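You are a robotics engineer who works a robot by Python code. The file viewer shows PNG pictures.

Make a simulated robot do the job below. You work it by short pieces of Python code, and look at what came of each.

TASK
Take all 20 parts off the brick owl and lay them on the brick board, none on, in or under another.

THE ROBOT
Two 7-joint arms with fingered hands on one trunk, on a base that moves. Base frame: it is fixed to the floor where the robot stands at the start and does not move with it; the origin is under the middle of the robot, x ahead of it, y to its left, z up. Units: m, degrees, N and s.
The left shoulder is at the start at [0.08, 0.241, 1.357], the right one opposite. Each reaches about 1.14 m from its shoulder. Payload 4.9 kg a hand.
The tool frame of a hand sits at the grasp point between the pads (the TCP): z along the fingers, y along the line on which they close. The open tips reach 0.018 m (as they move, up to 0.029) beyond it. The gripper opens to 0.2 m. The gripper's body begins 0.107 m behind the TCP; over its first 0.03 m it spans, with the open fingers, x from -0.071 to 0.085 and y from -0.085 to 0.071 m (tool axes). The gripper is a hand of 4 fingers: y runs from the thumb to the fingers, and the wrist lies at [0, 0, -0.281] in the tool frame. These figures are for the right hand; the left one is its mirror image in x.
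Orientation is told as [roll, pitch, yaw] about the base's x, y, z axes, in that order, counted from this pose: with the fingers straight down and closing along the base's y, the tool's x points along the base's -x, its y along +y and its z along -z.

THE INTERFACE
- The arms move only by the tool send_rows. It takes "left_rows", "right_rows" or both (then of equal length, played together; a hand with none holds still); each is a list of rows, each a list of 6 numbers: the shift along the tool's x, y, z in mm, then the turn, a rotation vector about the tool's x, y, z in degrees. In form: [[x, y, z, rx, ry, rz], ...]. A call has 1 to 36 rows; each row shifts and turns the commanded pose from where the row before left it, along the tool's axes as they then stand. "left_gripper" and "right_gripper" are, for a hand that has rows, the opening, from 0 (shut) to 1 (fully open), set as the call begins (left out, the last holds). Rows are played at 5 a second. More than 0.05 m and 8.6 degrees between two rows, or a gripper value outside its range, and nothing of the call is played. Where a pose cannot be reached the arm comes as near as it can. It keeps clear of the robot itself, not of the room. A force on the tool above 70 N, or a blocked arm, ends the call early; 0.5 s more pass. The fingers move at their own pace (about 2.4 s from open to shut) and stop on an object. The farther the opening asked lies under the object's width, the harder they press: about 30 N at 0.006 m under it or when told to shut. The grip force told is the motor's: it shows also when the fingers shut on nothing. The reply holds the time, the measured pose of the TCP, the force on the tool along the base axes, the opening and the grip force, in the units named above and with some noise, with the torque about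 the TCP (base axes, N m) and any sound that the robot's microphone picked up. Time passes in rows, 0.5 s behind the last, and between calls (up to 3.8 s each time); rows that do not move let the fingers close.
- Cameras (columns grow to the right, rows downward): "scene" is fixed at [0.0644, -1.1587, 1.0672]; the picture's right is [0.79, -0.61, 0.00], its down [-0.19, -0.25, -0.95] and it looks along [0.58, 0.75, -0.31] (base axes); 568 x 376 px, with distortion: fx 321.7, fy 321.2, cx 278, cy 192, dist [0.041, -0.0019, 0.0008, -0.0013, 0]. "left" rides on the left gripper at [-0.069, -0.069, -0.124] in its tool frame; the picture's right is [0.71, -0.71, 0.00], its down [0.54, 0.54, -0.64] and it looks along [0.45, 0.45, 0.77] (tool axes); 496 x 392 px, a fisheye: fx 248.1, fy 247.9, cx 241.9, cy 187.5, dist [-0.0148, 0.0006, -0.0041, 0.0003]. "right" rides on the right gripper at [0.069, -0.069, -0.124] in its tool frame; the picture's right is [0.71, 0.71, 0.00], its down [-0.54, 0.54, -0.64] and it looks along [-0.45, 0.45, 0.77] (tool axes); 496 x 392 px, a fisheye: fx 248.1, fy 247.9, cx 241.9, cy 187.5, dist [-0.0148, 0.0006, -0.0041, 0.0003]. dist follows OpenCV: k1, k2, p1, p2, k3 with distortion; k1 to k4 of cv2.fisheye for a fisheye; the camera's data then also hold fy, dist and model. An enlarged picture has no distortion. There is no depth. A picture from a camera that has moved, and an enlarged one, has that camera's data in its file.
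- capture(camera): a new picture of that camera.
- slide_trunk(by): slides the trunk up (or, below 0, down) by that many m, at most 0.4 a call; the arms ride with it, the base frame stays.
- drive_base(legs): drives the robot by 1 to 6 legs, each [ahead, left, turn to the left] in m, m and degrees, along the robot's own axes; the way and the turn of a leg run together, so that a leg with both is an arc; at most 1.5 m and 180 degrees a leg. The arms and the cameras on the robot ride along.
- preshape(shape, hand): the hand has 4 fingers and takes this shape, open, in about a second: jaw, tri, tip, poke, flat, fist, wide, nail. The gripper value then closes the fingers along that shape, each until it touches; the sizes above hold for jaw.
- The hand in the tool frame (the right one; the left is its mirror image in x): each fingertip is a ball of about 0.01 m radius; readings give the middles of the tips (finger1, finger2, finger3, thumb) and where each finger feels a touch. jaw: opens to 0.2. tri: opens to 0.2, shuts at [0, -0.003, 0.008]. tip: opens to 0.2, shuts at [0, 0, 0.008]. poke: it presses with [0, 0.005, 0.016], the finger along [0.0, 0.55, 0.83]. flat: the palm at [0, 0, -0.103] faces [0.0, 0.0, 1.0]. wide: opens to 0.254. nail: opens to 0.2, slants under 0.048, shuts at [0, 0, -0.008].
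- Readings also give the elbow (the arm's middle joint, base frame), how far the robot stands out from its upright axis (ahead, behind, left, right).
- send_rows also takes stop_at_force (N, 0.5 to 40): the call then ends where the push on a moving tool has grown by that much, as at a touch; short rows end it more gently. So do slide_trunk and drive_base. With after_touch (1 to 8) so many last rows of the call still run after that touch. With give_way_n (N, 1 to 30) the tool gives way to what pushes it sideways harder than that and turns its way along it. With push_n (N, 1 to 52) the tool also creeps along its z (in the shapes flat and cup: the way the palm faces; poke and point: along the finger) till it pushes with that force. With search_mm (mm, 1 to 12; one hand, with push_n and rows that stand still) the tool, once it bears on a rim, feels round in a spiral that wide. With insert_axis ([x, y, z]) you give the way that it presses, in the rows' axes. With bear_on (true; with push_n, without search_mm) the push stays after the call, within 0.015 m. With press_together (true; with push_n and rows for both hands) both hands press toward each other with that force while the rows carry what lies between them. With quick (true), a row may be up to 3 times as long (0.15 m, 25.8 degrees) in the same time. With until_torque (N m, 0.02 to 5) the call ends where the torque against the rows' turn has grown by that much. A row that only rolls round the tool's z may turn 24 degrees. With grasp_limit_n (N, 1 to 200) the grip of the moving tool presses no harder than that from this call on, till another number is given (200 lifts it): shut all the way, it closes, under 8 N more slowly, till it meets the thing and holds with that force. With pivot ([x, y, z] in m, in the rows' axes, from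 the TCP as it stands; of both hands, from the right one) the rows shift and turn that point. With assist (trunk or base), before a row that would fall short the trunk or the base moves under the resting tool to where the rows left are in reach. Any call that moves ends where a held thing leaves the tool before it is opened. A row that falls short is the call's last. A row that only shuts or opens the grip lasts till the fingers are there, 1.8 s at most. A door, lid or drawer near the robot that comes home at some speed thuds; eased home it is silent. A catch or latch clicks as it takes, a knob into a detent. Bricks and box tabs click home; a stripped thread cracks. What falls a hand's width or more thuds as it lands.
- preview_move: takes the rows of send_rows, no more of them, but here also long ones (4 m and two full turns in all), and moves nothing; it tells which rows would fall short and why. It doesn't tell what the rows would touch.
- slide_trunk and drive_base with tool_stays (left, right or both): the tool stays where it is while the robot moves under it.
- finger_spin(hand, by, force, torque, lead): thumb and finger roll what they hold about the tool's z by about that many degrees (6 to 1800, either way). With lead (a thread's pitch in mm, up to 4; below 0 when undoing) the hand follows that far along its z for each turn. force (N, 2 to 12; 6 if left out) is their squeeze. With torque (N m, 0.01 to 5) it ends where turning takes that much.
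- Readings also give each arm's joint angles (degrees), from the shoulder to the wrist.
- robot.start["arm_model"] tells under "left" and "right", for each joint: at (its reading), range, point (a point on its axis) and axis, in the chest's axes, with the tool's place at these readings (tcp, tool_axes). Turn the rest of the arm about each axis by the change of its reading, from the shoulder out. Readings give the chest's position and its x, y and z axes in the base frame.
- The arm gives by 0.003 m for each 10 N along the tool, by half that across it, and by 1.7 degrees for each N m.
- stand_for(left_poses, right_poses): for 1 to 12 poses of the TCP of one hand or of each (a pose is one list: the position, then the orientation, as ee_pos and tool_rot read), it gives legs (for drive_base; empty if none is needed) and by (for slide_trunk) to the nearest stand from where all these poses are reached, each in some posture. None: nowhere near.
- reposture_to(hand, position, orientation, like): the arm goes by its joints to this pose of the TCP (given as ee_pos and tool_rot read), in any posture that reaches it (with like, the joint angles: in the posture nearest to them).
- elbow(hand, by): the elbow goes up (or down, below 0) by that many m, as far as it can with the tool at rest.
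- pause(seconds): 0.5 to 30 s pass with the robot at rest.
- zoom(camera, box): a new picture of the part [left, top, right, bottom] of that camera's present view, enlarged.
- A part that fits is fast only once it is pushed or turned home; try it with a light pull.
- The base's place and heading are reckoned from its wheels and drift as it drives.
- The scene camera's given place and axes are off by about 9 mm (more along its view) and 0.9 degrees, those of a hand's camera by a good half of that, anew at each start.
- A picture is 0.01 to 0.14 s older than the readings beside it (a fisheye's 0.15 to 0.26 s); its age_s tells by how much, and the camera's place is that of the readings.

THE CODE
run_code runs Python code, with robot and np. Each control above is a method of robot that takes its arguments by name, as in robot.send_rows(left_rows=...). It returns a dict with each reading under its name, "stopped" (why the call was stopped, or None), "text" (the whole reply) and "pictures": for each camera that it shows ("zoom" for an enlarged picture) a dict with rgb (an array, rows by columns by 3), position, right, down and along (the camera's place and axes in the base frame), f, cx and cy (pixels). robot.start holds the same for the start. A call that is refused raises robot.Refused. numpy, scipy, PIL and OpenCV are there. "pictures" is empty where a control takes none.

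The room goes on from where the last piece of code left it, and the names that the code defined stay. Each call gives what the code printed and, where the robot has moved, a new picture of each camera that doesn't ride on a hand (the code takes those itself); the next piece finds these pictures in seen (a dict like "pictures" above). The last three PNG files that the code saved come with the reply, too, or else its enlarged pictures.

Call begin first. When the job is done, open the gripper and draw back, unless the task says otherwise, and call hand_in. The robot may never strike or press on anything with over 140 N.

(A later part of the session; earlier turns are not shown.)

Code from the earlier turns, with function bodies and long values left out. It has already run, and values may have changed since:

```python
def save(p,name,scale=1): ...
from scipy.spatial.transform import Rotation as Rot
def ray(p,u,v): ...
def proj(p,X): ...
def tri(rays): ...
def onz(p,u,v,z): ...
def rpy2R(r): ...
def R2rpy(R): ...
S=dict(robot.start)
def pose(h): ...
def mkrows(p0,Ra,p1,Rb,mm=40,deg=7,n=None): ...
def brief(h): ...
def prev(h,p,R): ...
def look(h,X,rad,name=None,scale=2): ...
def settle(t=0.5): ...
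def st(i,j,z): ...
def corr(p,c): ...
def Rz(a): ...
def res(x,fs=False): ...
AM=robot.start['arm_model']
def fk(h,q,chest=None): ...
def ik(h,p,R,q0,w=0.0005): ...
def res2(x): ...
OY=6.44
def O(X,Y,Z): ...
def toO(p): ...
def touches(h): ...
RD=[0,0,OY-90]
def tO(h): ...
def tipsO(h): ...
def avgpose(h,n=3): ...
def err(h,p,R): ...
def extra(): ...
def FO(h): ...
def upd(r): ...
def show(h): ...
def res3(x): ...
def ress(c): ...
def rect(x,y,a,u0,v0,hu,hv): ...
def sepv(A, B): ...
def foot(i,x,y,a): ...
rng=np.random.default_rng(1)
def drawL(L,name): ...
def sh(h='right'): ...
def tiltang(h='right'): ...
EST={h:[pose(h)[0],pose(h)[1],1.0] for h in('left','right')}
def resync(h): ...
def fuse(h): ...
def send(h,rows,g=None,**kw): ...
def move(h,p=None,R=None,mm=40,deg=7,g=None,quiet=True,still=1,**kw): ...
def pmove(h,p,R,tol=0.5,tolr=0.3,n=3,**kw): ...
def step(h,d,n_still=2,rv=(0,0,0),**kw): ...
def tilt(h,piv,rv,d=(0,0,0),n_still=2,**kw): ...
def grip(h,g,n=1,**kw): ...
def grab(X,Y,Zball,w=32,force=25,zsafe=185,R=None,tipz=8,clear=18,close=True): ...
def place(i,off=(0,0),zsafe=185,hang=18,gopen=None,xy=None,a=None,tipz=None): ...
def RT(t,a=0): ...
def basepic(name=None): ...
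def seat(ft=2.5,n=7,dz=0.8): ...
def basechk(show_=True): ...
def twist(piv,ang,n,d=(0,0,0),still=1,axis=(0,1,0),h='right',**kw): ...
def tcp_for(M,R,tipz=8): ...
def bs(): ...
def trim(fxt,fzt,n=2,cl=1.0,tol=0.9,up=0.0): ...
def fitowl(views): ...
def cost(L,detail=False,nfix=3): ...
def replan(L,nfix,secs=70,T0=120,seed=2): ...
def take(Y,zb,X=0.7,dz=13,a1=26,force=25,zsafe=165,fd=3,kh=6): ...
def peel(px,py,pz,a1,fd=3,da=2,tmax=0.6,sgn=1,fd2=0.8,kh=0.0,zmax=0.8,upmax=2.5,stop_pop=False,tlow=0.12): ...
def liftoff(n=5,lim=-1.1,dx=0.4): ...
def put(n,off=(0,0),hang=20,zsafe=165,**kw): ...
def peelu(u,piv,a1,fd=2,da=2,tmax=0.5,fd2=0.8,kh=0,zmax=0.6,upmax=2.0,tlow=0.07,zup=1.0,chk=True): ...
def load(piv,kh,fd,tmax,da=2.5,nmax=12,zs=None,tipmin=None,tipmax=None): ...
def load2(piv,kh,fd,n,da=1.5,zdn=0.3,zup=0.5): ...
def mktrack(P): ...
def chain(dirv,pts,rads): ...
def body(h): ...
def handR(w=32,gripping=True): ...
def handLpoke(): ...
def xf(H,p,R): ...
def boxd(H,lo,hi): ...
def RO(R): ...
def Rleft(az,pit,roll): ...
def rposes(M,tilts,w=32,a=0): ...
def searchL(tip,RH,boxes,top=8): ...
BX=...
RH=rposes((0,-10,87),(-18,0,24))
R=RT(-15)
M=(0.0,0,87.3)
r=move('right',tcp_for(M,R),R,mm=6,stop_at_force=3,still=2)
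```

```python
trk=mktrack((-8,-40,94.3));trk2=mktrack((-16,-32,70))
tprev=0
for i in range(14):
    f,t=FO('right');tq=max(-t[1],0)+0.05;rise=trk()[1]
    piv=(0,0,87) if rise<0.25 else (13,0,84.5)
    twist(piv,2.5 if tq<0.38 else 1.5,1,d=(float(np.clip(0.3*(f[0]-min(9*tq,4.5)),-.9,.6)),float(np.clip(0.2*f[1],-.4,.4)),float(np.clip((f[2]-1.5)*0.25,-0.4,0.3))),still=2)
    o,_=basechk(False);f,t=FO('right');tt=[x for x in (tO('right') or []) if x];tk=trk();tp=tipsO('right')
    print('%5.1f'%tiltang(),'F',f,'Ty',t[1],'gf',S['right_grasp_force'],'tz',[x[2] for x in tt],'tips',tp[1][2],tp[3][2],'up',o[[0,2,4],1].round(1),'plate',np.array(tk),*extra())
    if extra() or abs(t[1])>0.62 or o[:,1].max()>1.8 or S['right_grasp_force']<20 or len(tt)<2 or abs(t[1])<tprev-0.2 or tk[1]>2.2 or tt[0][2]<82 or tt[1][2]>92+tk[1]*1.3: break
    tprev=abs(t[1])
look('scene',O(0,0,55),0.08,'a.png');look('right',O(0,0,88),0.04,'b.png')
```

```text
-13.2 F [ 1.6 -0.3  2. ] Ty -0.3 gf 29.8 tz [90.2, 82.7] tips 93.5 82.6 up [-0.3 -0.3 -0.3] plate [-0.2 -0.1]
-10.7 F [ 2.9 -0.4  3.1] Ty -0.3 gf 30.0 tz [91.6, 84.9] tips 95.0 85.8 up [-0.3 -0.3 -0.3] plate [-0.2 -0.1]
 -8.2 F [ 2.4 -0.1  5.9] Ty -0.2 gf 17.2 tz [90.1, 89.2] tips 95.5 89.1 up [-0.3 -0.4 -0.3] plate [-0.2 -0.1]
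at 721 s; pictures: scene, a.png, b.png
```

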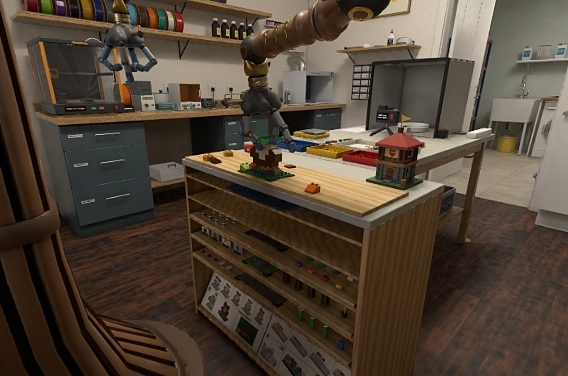

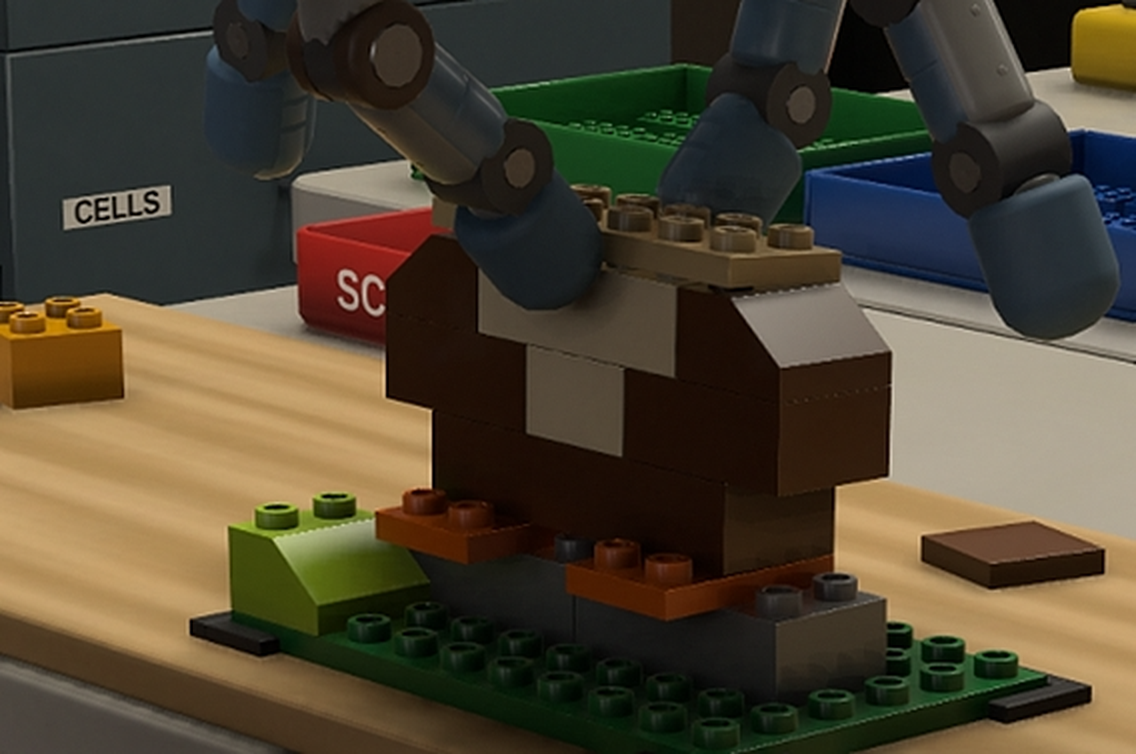

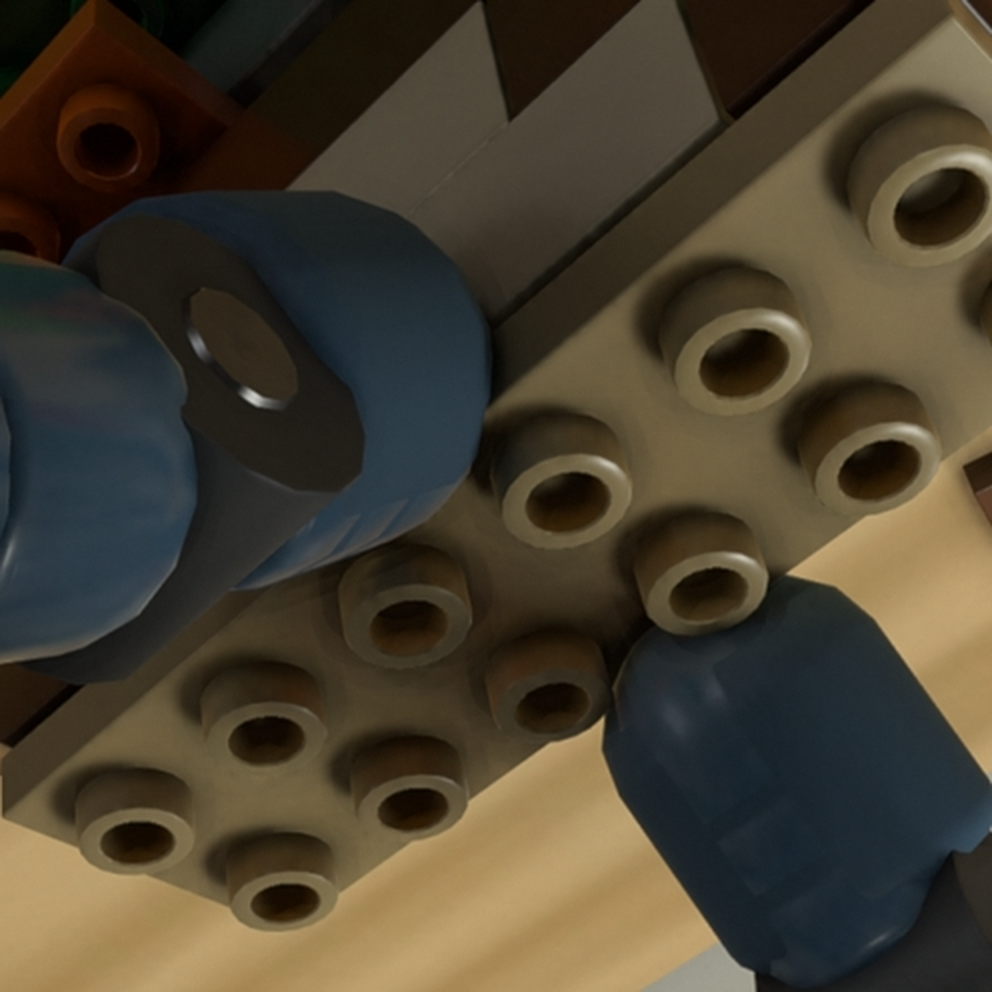

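```python
step('right',[0,0,1],1,g=0.24);grip('right',0.24,4);settle();resync('right');move('right',EST['right'][0]+[0,0,0.04],None,mm=8);basechk()
move('right',O(20,-150,200),RD,still=2)
def RTL(t,lean): return Rot.from_rotvec(np.radians(Rz(OY)@np.array([0,t,0.]))).as_matrix()@Rot.from_rotvec(np.radians(Rz(OY)@np.array([lean,0,0.]))).as_matrix()@rpy2R(RD)
def rposes2(M,tilts,lean,w=32):
    out=[]
    for t in tilts:
        R=RO(RTL(t,lean))
        for g,ww in((True,w),(False,w+18)): out.append(xf(handR(ww,g),np.array(M)-R[:,2]*8,R))
    return np.concatenate(out)
print(RO(RTL(0,20))[:,2])
RH=rposes2((0,-16,87),(-10,0,14),20)
for r in searchL((-28,32,38),RH,BX,10):
    R=Rz(OY)@Rleft(*r[3:6]);p=O(-28,32,38)-R[:,2]*0.008
    print(np.array(r),prev('left',p+[0,0,0.03],R).split('\n')[0][:230])
```

```text
base right mm [-0.1  0.   0.  -0.1 -0.1] up mm [-0.3 -0.3 -0.3 -0.3 -0.3]
[-0.      0.342  -0.9397]
[25.1  25.1   8.4  20.   35.    0.   -0.93] left hand would fall short: row 14, 15, 16, 17 (row 14: joint 1, 7 at its end (1 is at the shoulder); short by 0.015 m and 3.0 degrees; another posture of the arm reaches the last pose; with assist the robot looks for a place from
[22.1  22.1   8.6  20.   35.   15.   -0.91] left hand would fall short: row 14, 15 (row 14: joint 1, 7 at its end (1 is at the shoulder); short by 0.032 m and 6.0 degrees; another posture of the arm reaches the last pose; with assist the robot looks for a place from which t
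[21.6  21.6   7.5  30.   35.    0.   -0.93] left hand would fall short: row 15, 16 (row 15: joint 1, 7 at its end (1 is at the shoulder); short by 0.035 m and 7.0 degrees; another posture of the arm reaches the last pose; with assist the robot looks for a place from which t
[ 19.6   22.     6.5   30.    30.   -15.    -0.88] left hand would fall short: row 15, 16, 17, 18 (row 15: joint 1, 7 at its end (1 is at the shoulder); short by 0.021 m and 5.0 degrees; another posture of the arm reaches the last pose; with assist the robot looks for a place from
[19.6  21.6   6.5  20.   40.    0.   -0.95] left hand would fall short: row 14, 15, 16, 17 (row 14: joint 1, 7 at its end (1 is at the shoulder); short by 0.004 m and 1.0 degrees; another posture of the arm reaches the last pose; with assist the robot looks for a place from
[19.1  19.4   6.4  30.   35.   15.   -0.91] left hand would fall short: row 15 (row 15: joint 1, 7 at its end (1 is at the shoulder); short by 0.017 m and 3.0 degrees; another posture of the arm reaches the last pose; with assist the robot looks for a place from which the r
[ 18.6   18.6    6.4   10.    30.   -90.    -0.42] left hand would fall short: row 6, 7, 8, 9, 11 (row 6: joint 4 at its end (1 is at the shoulder); short by 0.021 m and 6.0 degrees; another posture of the arm reaches the last pose; with assist the robot looks for a place from whi
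[18.4  18.4   9.6  10.   35.   15.   -0.91] left hand would fall short: row 14, 15, 16 (row 14: joint 1, 7 at its end (1 is at the shoulder); short by 0.036 m and 8.0 degrees; another posture of the arm reaches the last pose; with assist the robot looks for a place from whi
[ 18.2   22.1    6.1   40.    25.   -30.    -0.78] left hand would fall short: row 16, 17, 18, 19 (row 16: joint 1, 7 at its end (1 is at the shoulder); short by 0.009 m and 2.0 degrees; another posture of the arm reaches the last pose; with assist the robot looks for a place from
[18.2  18.2   8.   20.   40.   15.   -0.94] left hand would fall short: row 14, 15 (row 14: joint 1, 7 at its end (1 is at the shoulder); short by 0.018 m and 3.0 degrees; another posture of the arm reaches the last pose; with assist the robot looks for a place from which t
at 727 s; pictures: scene, 1162_zoom.png
```

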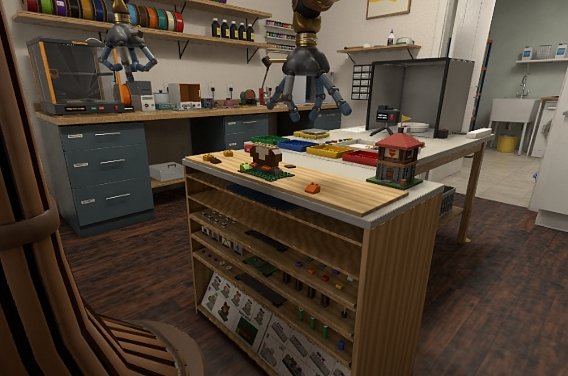

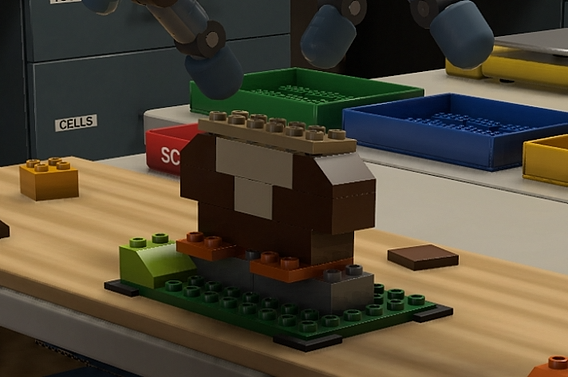

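```python
RL=Rz(OY)@Rleft(25,35,0);pL=O(-28,32,38)-RL[:,2]*0.008
rg=np.array(AM['left']['range']);sols=[]
for k in range(40):
    q,e,el=ik('left',pL,RL,rng.uniform(rg[:,0]*.8,rg[:,1]*.8))
    if e<0.05: sols.append((np.minimum(q-rg[:,0],rg[:,1]-q).min(),q,el))
sols.sort(key=lambda s:-s[0])
for s_ in sols[:14]: print(round(s_[0]),s_[1].round(0),s_[2])
print(R2rpy(RL),pL,S['left_joint angles'],S['chest position'])
```

```text
18 [  69.   42. -129.  124.  -12.  -57. -123.] [0.1979 0.161  1.0118]
13 [ 19. -22. -34. 124.   6. -53. 159.] [-0.0048 -0.1823  0.9315]
12 [ -95.  -31.   46.  124.   -9.  -54. -142.] [0.1221 0.1032 0.963 ]
10 [ 75. -56. -50. 124.  15. -63. 101.] [ 0.0907 -0.458   1.0852]
9 [ 12. -20. -29. 124.   5. -53. 163.] [-0.0027 -0.1609  0.9276]
2 [  21.   84. -145.  124.  -13.  -72.  -54.] [0.4975 0.0904 1.2834]
0 [ -7. -18. -14. 124.   3. -52. 172.] [ 0.006  -0.1118  0.922 ]
0 [ -7. -18. -14. 124.   3. -52. 172.] [ 0.006  -0.1118  0.922 ]
0 [-71.  86. 147. 124.  11. -74.  52.] [ 0.3249 -0.4859  1.2904]
0 [-107.  -38.   50.  124.  -11.  -56. -129.] [0.1735 0.146  0.9951]
0 [-71.  86. 147. 124.  11. -74.  52.] [ 0.3249 -0.4859  1.2904]
0 [-71.  86. 147. 124.  11. -74.  52.] [ 0.3249 -0.4859  1.2904]
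0 [ -7. -18. -14. 124.   3. -52. 172.] [ 0.006  -0.1118  0.922 ]
0 [ 86. -66. -46. 124.  15. -67.  85.] [ 0.1562 -0.4965  1.1506]
[-55.     0.    71.44] [ 0.6218 -0.2722  0.8403] [101.7, 110.0, -97.7, 132.5, 100.1, -70.6, 79.6] [0.0752, -0.3474, 1.3607]
at 727 s; pictures: none, as the robot has not moved
```

```python
pre=O(-110,110,190)
q,e,el=ik('left',pre,RL,np.array([69,42,-129,124,-12,-57,-123.]));print(q.round(0),e,el)
try:
    r=upd(robot.reposture_to(hand='left',position=[float(x) for x in pre],orientation=[float(x) for x in R2rpy(RL)],like=[float(x) for x in q]))
except robot.Refused as e: print(e)
settle();resync('left');print(S['left_joint angles'],S['left_elbow'],toO(pose('left')[0]))
print(prev('left',pL,RL))
p=robot.capture(camera='left')['pictures']['left'];save(p,'a.png',2)
```

```text
[  30.  100. -147.  147.  -14.  -78.  -53.] 1.7953635197732891 [0.4671 0.1512 1.4058]
it found no way there; nothing moved
[101.7, 110.0, -97.7, 132.5, 100.1, -70.6, 79.6] [0.0055, 0.3158, 1.507] [-198.0784  549.016   302.7   ]
left hand would fall short: row 14, 15, 16 (row 14: joint 1, 7 at its end (1 is at the shoulder); short by 0.024 m and 5.0 degrees; another posture of the arm reaches the last pose; with assist the robot looks for a place from which the rows are in reach)
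left fingertips at the last pose, as now bent (base frame): [[0.603, -0.23, 0.862], [0.573, -0.256, 0.835], [0.582, -0.294, 0.862], [0.629, -0.274, 0.835]]
at 728 s; pictures: scene, a.png
```

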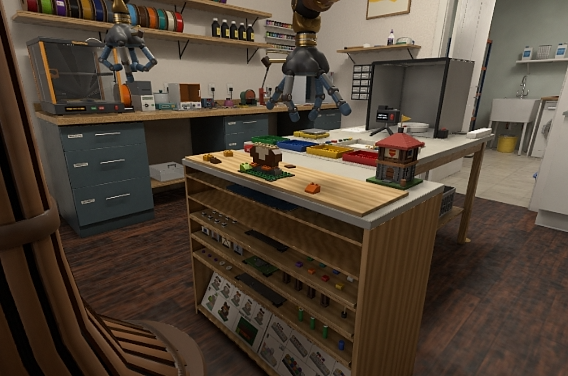

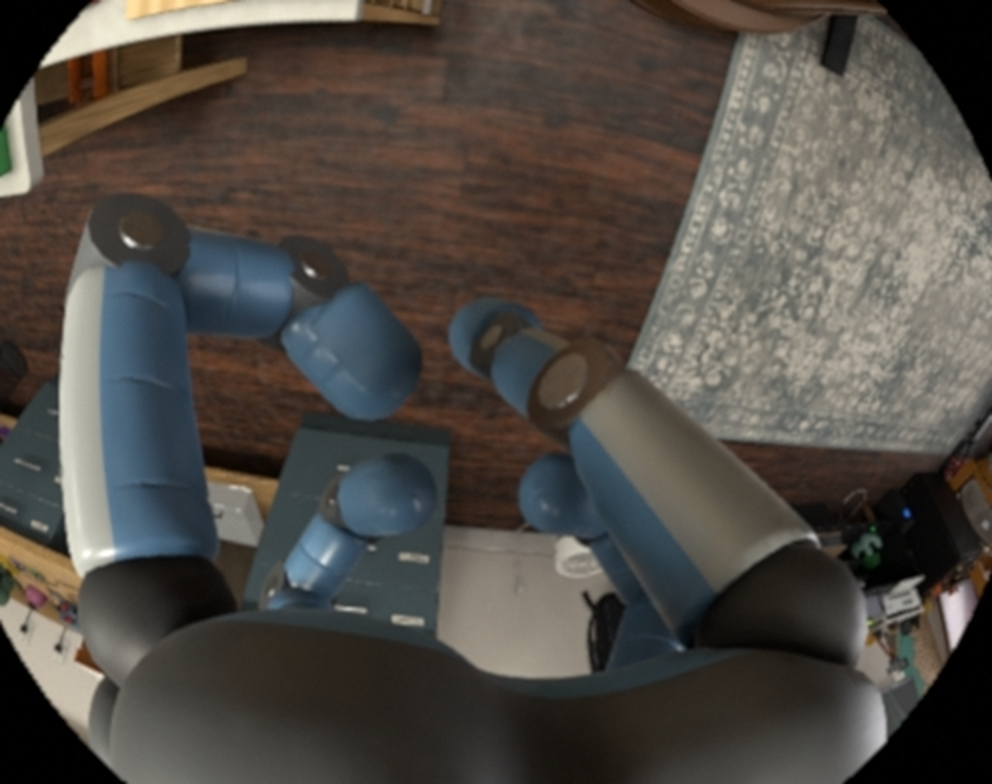

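```python
for P in [(0,200,170),(10,260,190),(40,200,200)]:
    pre=O(*P);q,e,el=ik('left',pre,RL,np.array([69,42,-129,124,-12,-57,-123.]));print(P,q.round(0),round(e,3),el)
pre=O(20,230,180);q,e,el=ik('left',pre,RL,np.array([69,42,-129,124,-12,-57,-123.]));print(q.round(0),e,el)
try:
    r=upd(robot.reposture_to(hand='left',position=[float(x) for x in pre],orientation=[float(x) for x in R2rpy(RL)],like=[float(x) for x in q]))
except robot.Refused as e: print(e)
settle();resync('left');print(S['left_joint angles'],S['left_elbow'],toO(pose('left')[0]))
print(prev('left',pL,RL))
```

```text
(0, 200, 170) [  78.   66. -120.  136.   11.  -49. -124.] 0.0 [0.166  0.2956 1.1659]
(10, 260, 190) [  81.   75. -119.  135.   16.  -40. -123.] 0.0 [0.1428 0.3248 1.2325]
(40, 200, 200) [  73.   68. -113.  133.   18.  -49. -126.] 0.0 [0.2006 0.2972 1.1847]
[  78.   71. -118.  134.   15.  -44. -124.] 4.4834601179877694e-05 [0.1658 0.3104 1.1995]
[78.5, 72.9, -119.5, 136.5, 10.7, -44.8, -120.0] [0.1716, 0.3227, 1.2095] [ 20.9151 229.9397 179.2   ]
every row is in reach
left fingertips at the last pose, as now bent (base frame): [[0.601, -0.23, 0.864], [0.571, -0.256, 0.836], [0.58, -0.294, 0.863], [0.626, -0.274, 0.837]]
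at 734 s; pictures: scene
```

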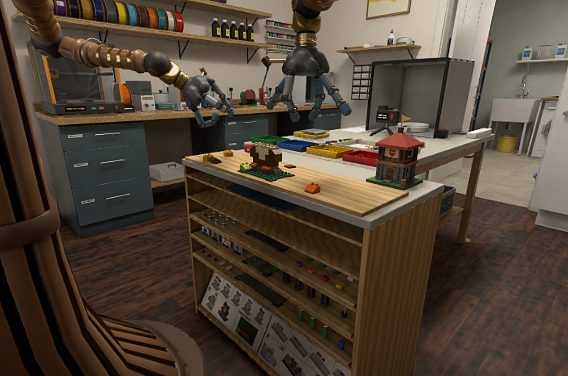

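```python
def Ltip(P,R): return O(*P)-R@np.array([0,-1,8.])/1000
def Lclear(P,R,boxes):
    H=xf(handLpoke(),np.array(P,float)-RO(R)@np.array([0,-1,8.]),RO(R));return min([boxd(H,*b).min() for b in boxes]+[boxd(H,(-80,-500,-900),(500,500,-5)).min()])
path=[(-60,90,150),(-60,45,90),(-42,34,62),(-33,32,58)]
print([round(Lclear(P,RL,BX),1) for P in path])
for P in path:
    r=move('left',Ltip(P,RL),RL,mm=25,still=2,stop_at_force=4 if P[2]<100 else None) if P[2]<100 else move('left',Ltip(P,RL),RL,mm=25,still=2)
    if r['stopped']: print(r['stopped']);break
pmove('left',Ltip(path[-1],RL),RL);print(tipsO('left'),S['left_joint angles'],S['left_elbow'])
look('scene',O(-40,30,50),0.13,'a.png');look('left',O(-24,32,30),0.06,'b.png')
```

```text
[np.float64(64.6), np.float64(32.0), np.float64(14.0), np.float64(5.0)]
[[-52.9, 78.8, 84.2], [-85.5, 56.8, 55.4], [-82.6, 17.3, 83.4], [-32.6, 33.0, 56.9]] [64.0, 46.7, -130.1, 128.7, -13.7, -62.5, -116.4] [0.2306, 0.1901, 1.0292]
at 744 s; pictures: scene, a.png, b.png
```

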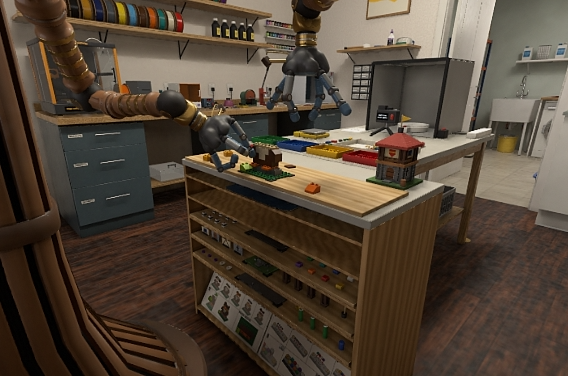

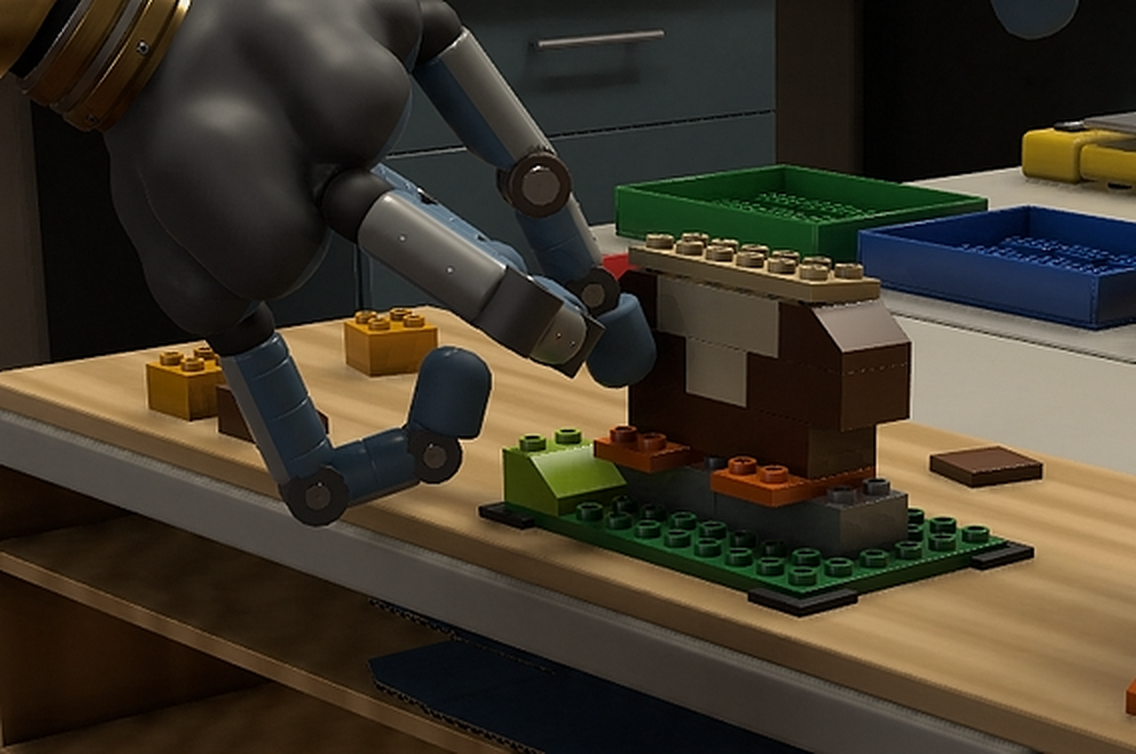

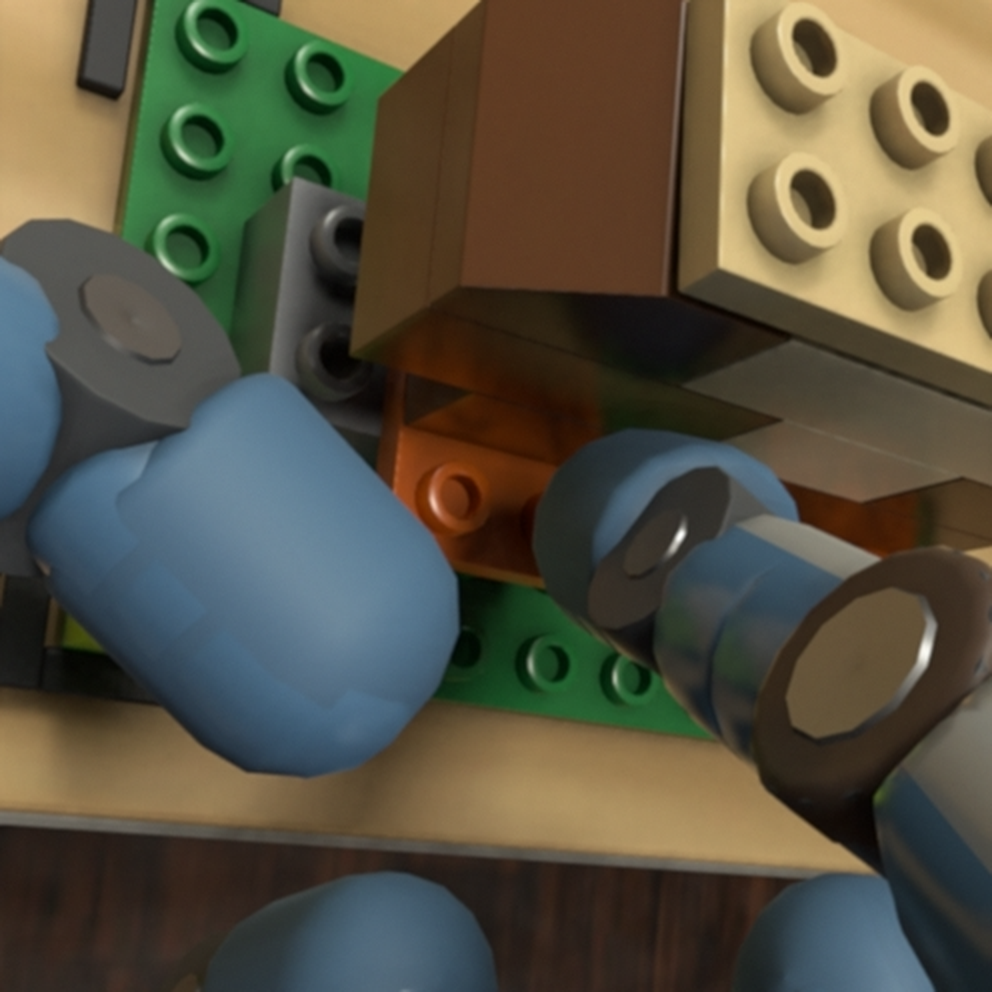

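```python
def shL():
    f,t=FO('left');print('L tip',tipsO('left')[3],'F',f,[x for x in (tO('left') or []) if x],[e[:70] for e in extra()])
r=move('left',Ltip((-29.5,32,47),RL),RL,mm=5,stop_at_force=2.5,still=1);shL()
if not r['stopped']: move('left',Ltip((-29.5,32,33),RL),RL,mm=1.5,stop_at_force=2.5);shL()
for i in range(6):
    step('left',[0,0,-0.9],3);shL()
    if FO('left')[0][2]>6.5: break
bs();look('scene',O(-20,20,45),0.08,'a.png');look('left',O(-24,32,30),0.05,'b.png')
```

```text
L tip [-30.6, 33.0, 44.5] F [-0.1  0.   0.6] [] []
L tip [-29.7, 32.6, 37.7] F [-1.3 -0.6  2.4] [[-26.0, 31.0, 30.8]] ['stopped in row 9 (left hand): the force on the tool changed by as much']
L tip [-31.3, 32.7, 36.0] F [-0.7  0.3  1.6] [[-27.5, 29.9, 28.8]] []
L tip [-31.8, 32.7, 37.0] F [-0.8  0.3  4.1] [[-25.5, 27.4, 30.6]] []
L tip [-32.2, 32.8, 36.9] F [-2.   1.2  5.2] [[-27.2, 28.4, 29.6]] []
L tip [-31.9, 32.7, 36.8] F [-3.2  0.6  7.7] [[-23.9, 26.7, 30.3]] []
     base up [-0.3 -0.3 -0.3 -0.3 -0.3] right -0.0
at 751 s; pictures: scene, a.png, b.png
```

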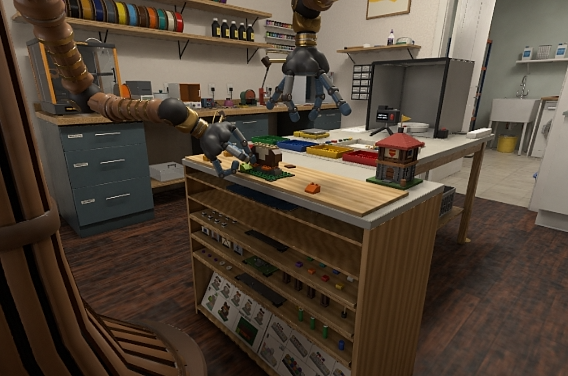

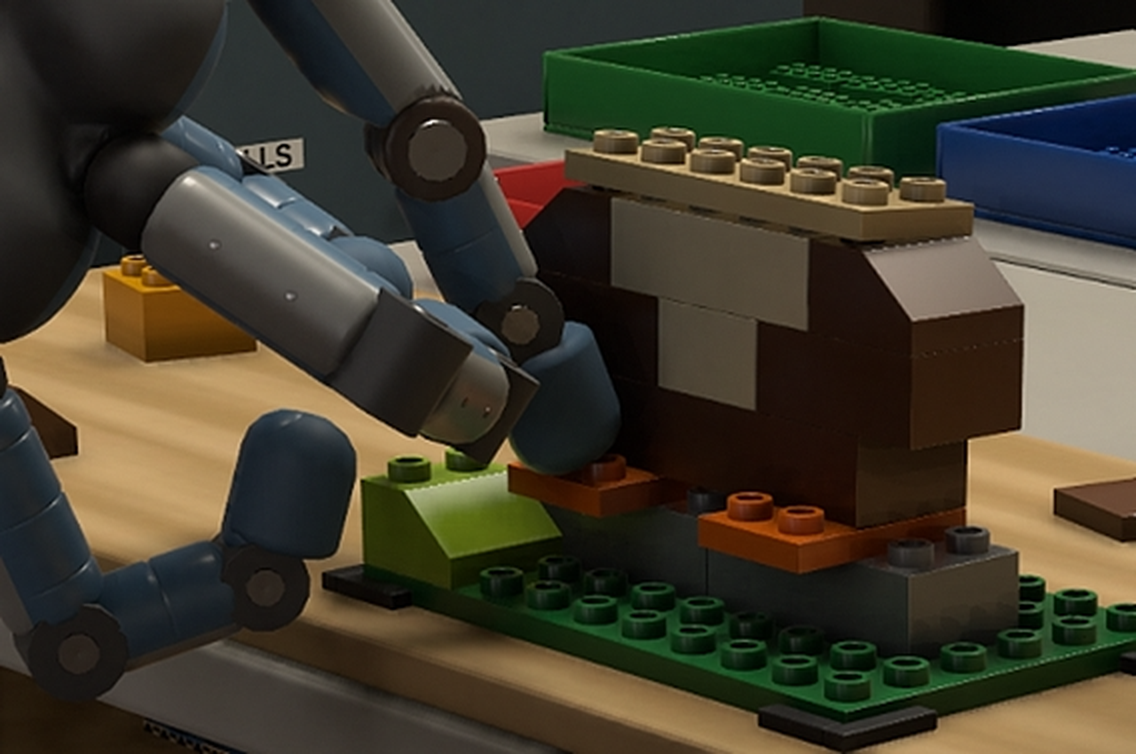

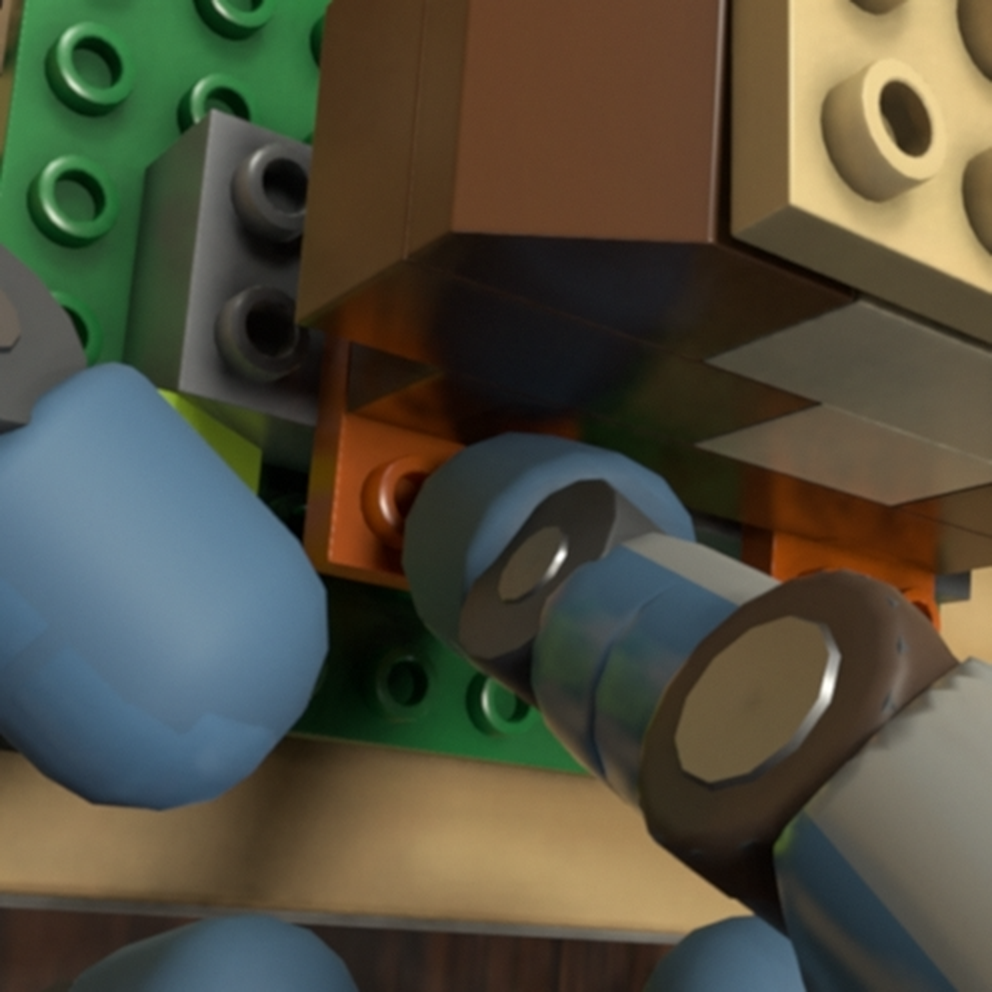

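```python
R=RTL(5,20);M=np.array([0.8,-16,87.3]);ax=RO(R)[:,2]
print(prev('right',tcp_for(M,R),R).split('\n')[0])
move('right',tcp_for(M-ax*90,R),R,g=0.24,still=2,mm=25)
pmove('right',tcp_for(M-ax*40,R),R,mm=15);pmove('right',tcp_for(M-ax*28,R),R,mm=15)
r=move('right',tcp_for(M,R),R,mm=6,stop_at_force=3,still=2);assert not r['stopped'],r['stopped']
pmove('right',tcp_for(M,R),R,n=2,tol=0.4);print(tipsO('right'));shL()
grip('right',0,1,grasp_limit_n=30);step('right',[0,0,0],4);sh();bs();shL()
look('scene',O(0,0,100),0.16,'a.png');look('scene',O(0,-10,80),0.055,'b.png');look('left',O(0,20,85),0.06,'c.png')
```

```text
every row is in reach
[[5.9, 113.4, 156.7], [34.0, -15.3, 83.3], [-1.6, -160.4, 57.4], [-33.5, -15.5, 89.4]]
L tip [-31.8, 32.8, 36.9] F [-3.3  1.2  6.4] [[-25.4, 27.8, 30.6]] []
O [ -0.  -19.   94.4] tilt 5.0 F [-1.2  0.7  0.1] T [-0.02 -0.02  0.01] w 0.0295 gf 29.9 [[18.1, -17.5, 86.3], [-15.3, -16.6, 89.0]] []
     base up [-0.1 -0.1 -0.3 -0.1 -0.1] right 0.5
L tip [-31.1, 31.9, 36.5] F [-3.4  1.5  6.6] [[-25.1, 27.6, 30.1]] []
at 760 s; pictures: scene, a.png, b.png, c.png
```

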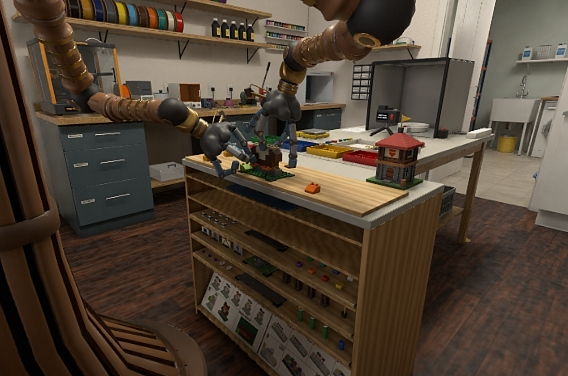

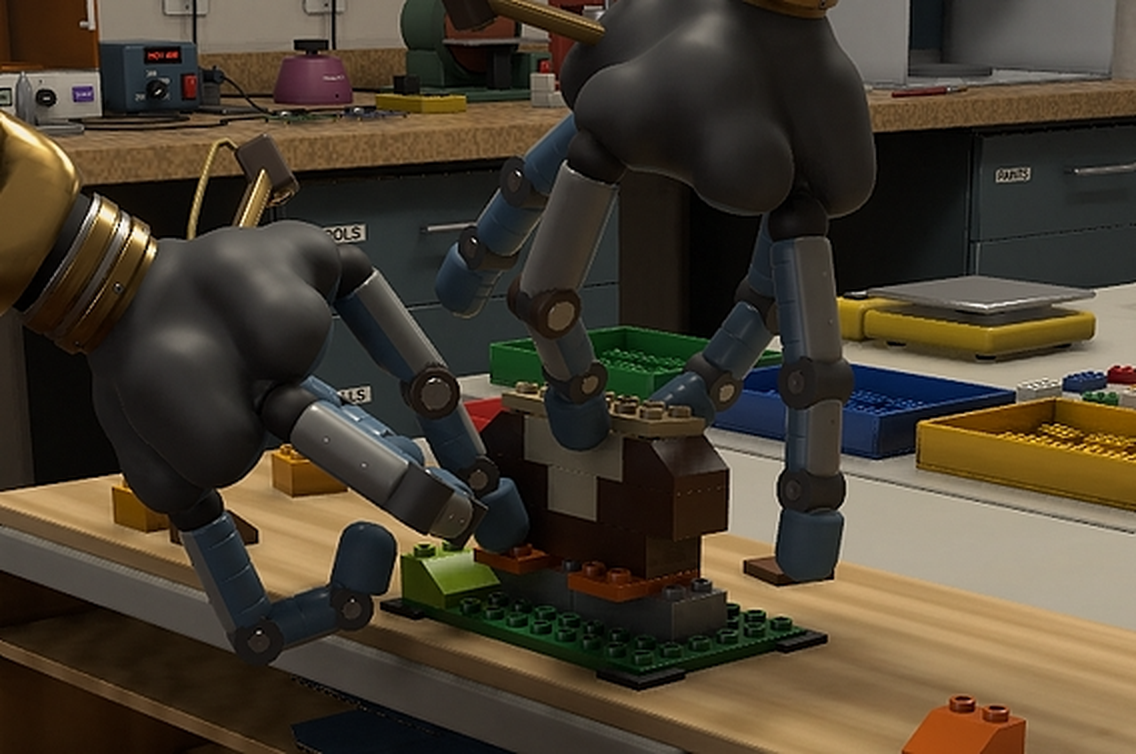

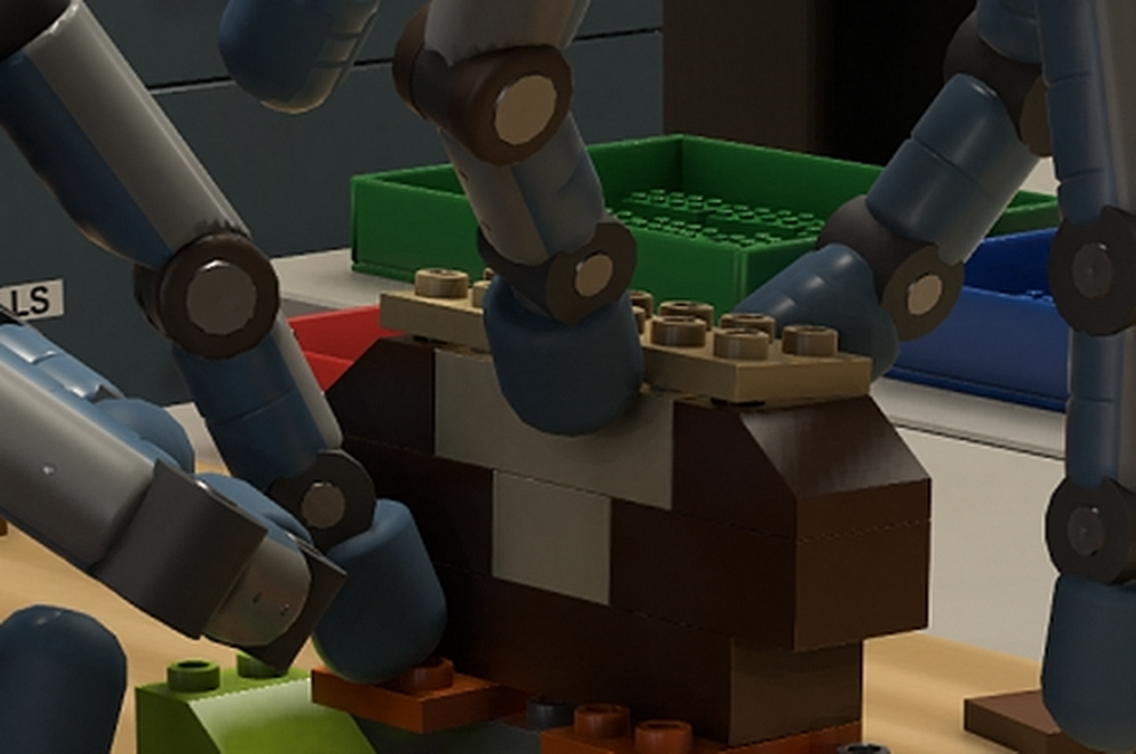

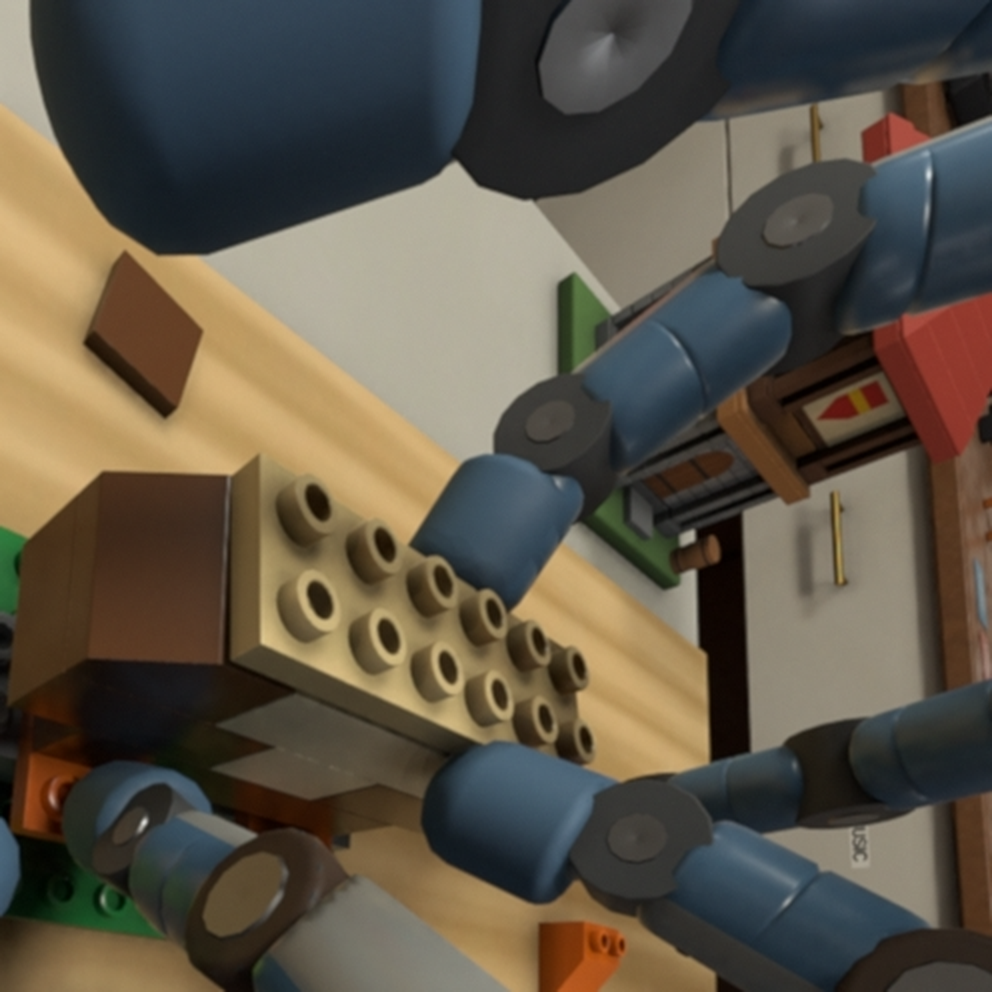

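```python
z=robot.zoom(camera='scene',box=[215,85,325,195])['pictures']['zoom'];save(z,'a.png',2)
look('right',O(0,-10,80),0.07,'b.png',2)
look('left',O(0,0,70),0.09,'c.png',2)
print(S['text'])
```

```text
time_s: 759.9
left_ee_pos: [0.619, -0.2725, 0.8382]
left_tool_rot: [-55.1, 0.1, 71.6]
left_contact_force: [-3.8, 1.4, 6.4]
left_mean force: [-3.56, 1.12, 6.6]
left_wrist_torque: [-0.06, -0.04, 0.02]
left_grip_width: 0.0001
left_grasp_force: 0.0
left_shape: poke
left_fingertips: [[-0.034, -0.0006, -0.0383], [-0.0003, 0.0346, -0.0383], [0.0343, 0.0006, -0.0387], [0.0002, -0.0003, 0.0075]]
left_touch: [-, -, -, [0.0016, 0.0008, 0.0171]]
left_joint angles: [64.6, 45.8, -131.4, 125.6, -15.6, -59.7, -115.3]
left_elbow: [0.2258, 0.1847, 1.0273]
right_ee_pos: [0.6615, -0.3218, 0.8921]
right_tool_rot: [-5.3, 19.7, -85.3]
right_contact_force: [-1.6, 0.2, -0.4]
right_mean force: [-1.28, 0.61, 0.09]
right_wrist_torque: [-0.02, -0.02, 0.01]
right_grip_width: 0.0295
right_grasp_force: 29.9
right_shape: tip
right_fingertips: [[0.117, -0.0001, 0.0058], [0.0, 0.0234, 0.0062], [-0.1165, 0.0, 0.0073], [0.0003, -0.0205, 0.0073]]
right_touch: [-, [-0.0008, 0.0188, 0.0066], -, [0.0, -0.0147, 0.0071]]
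right_joint angles: [45.5, 69.9, -100.5, 108.4, 80.0, -70.9, 65.3]
right_elbow: [0.5335, -0.7939, 1.1966]
right joints allow a turn about the tool's z of: [110.0, -230.0]
trunk travel left (down, up): [-0.376, 0.464]
robot x, y, heading: [0.0622, -0.342, 8.0]
stands out: [0.679, 0.3, 0.575, 0.594]
chest position: [0.0751, -0.3475, 1.3586]
chest axes: [[0.9901, 0.1399, -0.0084], [-0.1398, 0.9902, 0.0047], [0.0089, -0.0035, 1.0]]
at 760 s; pictures: a.png, b.png, c.png
```

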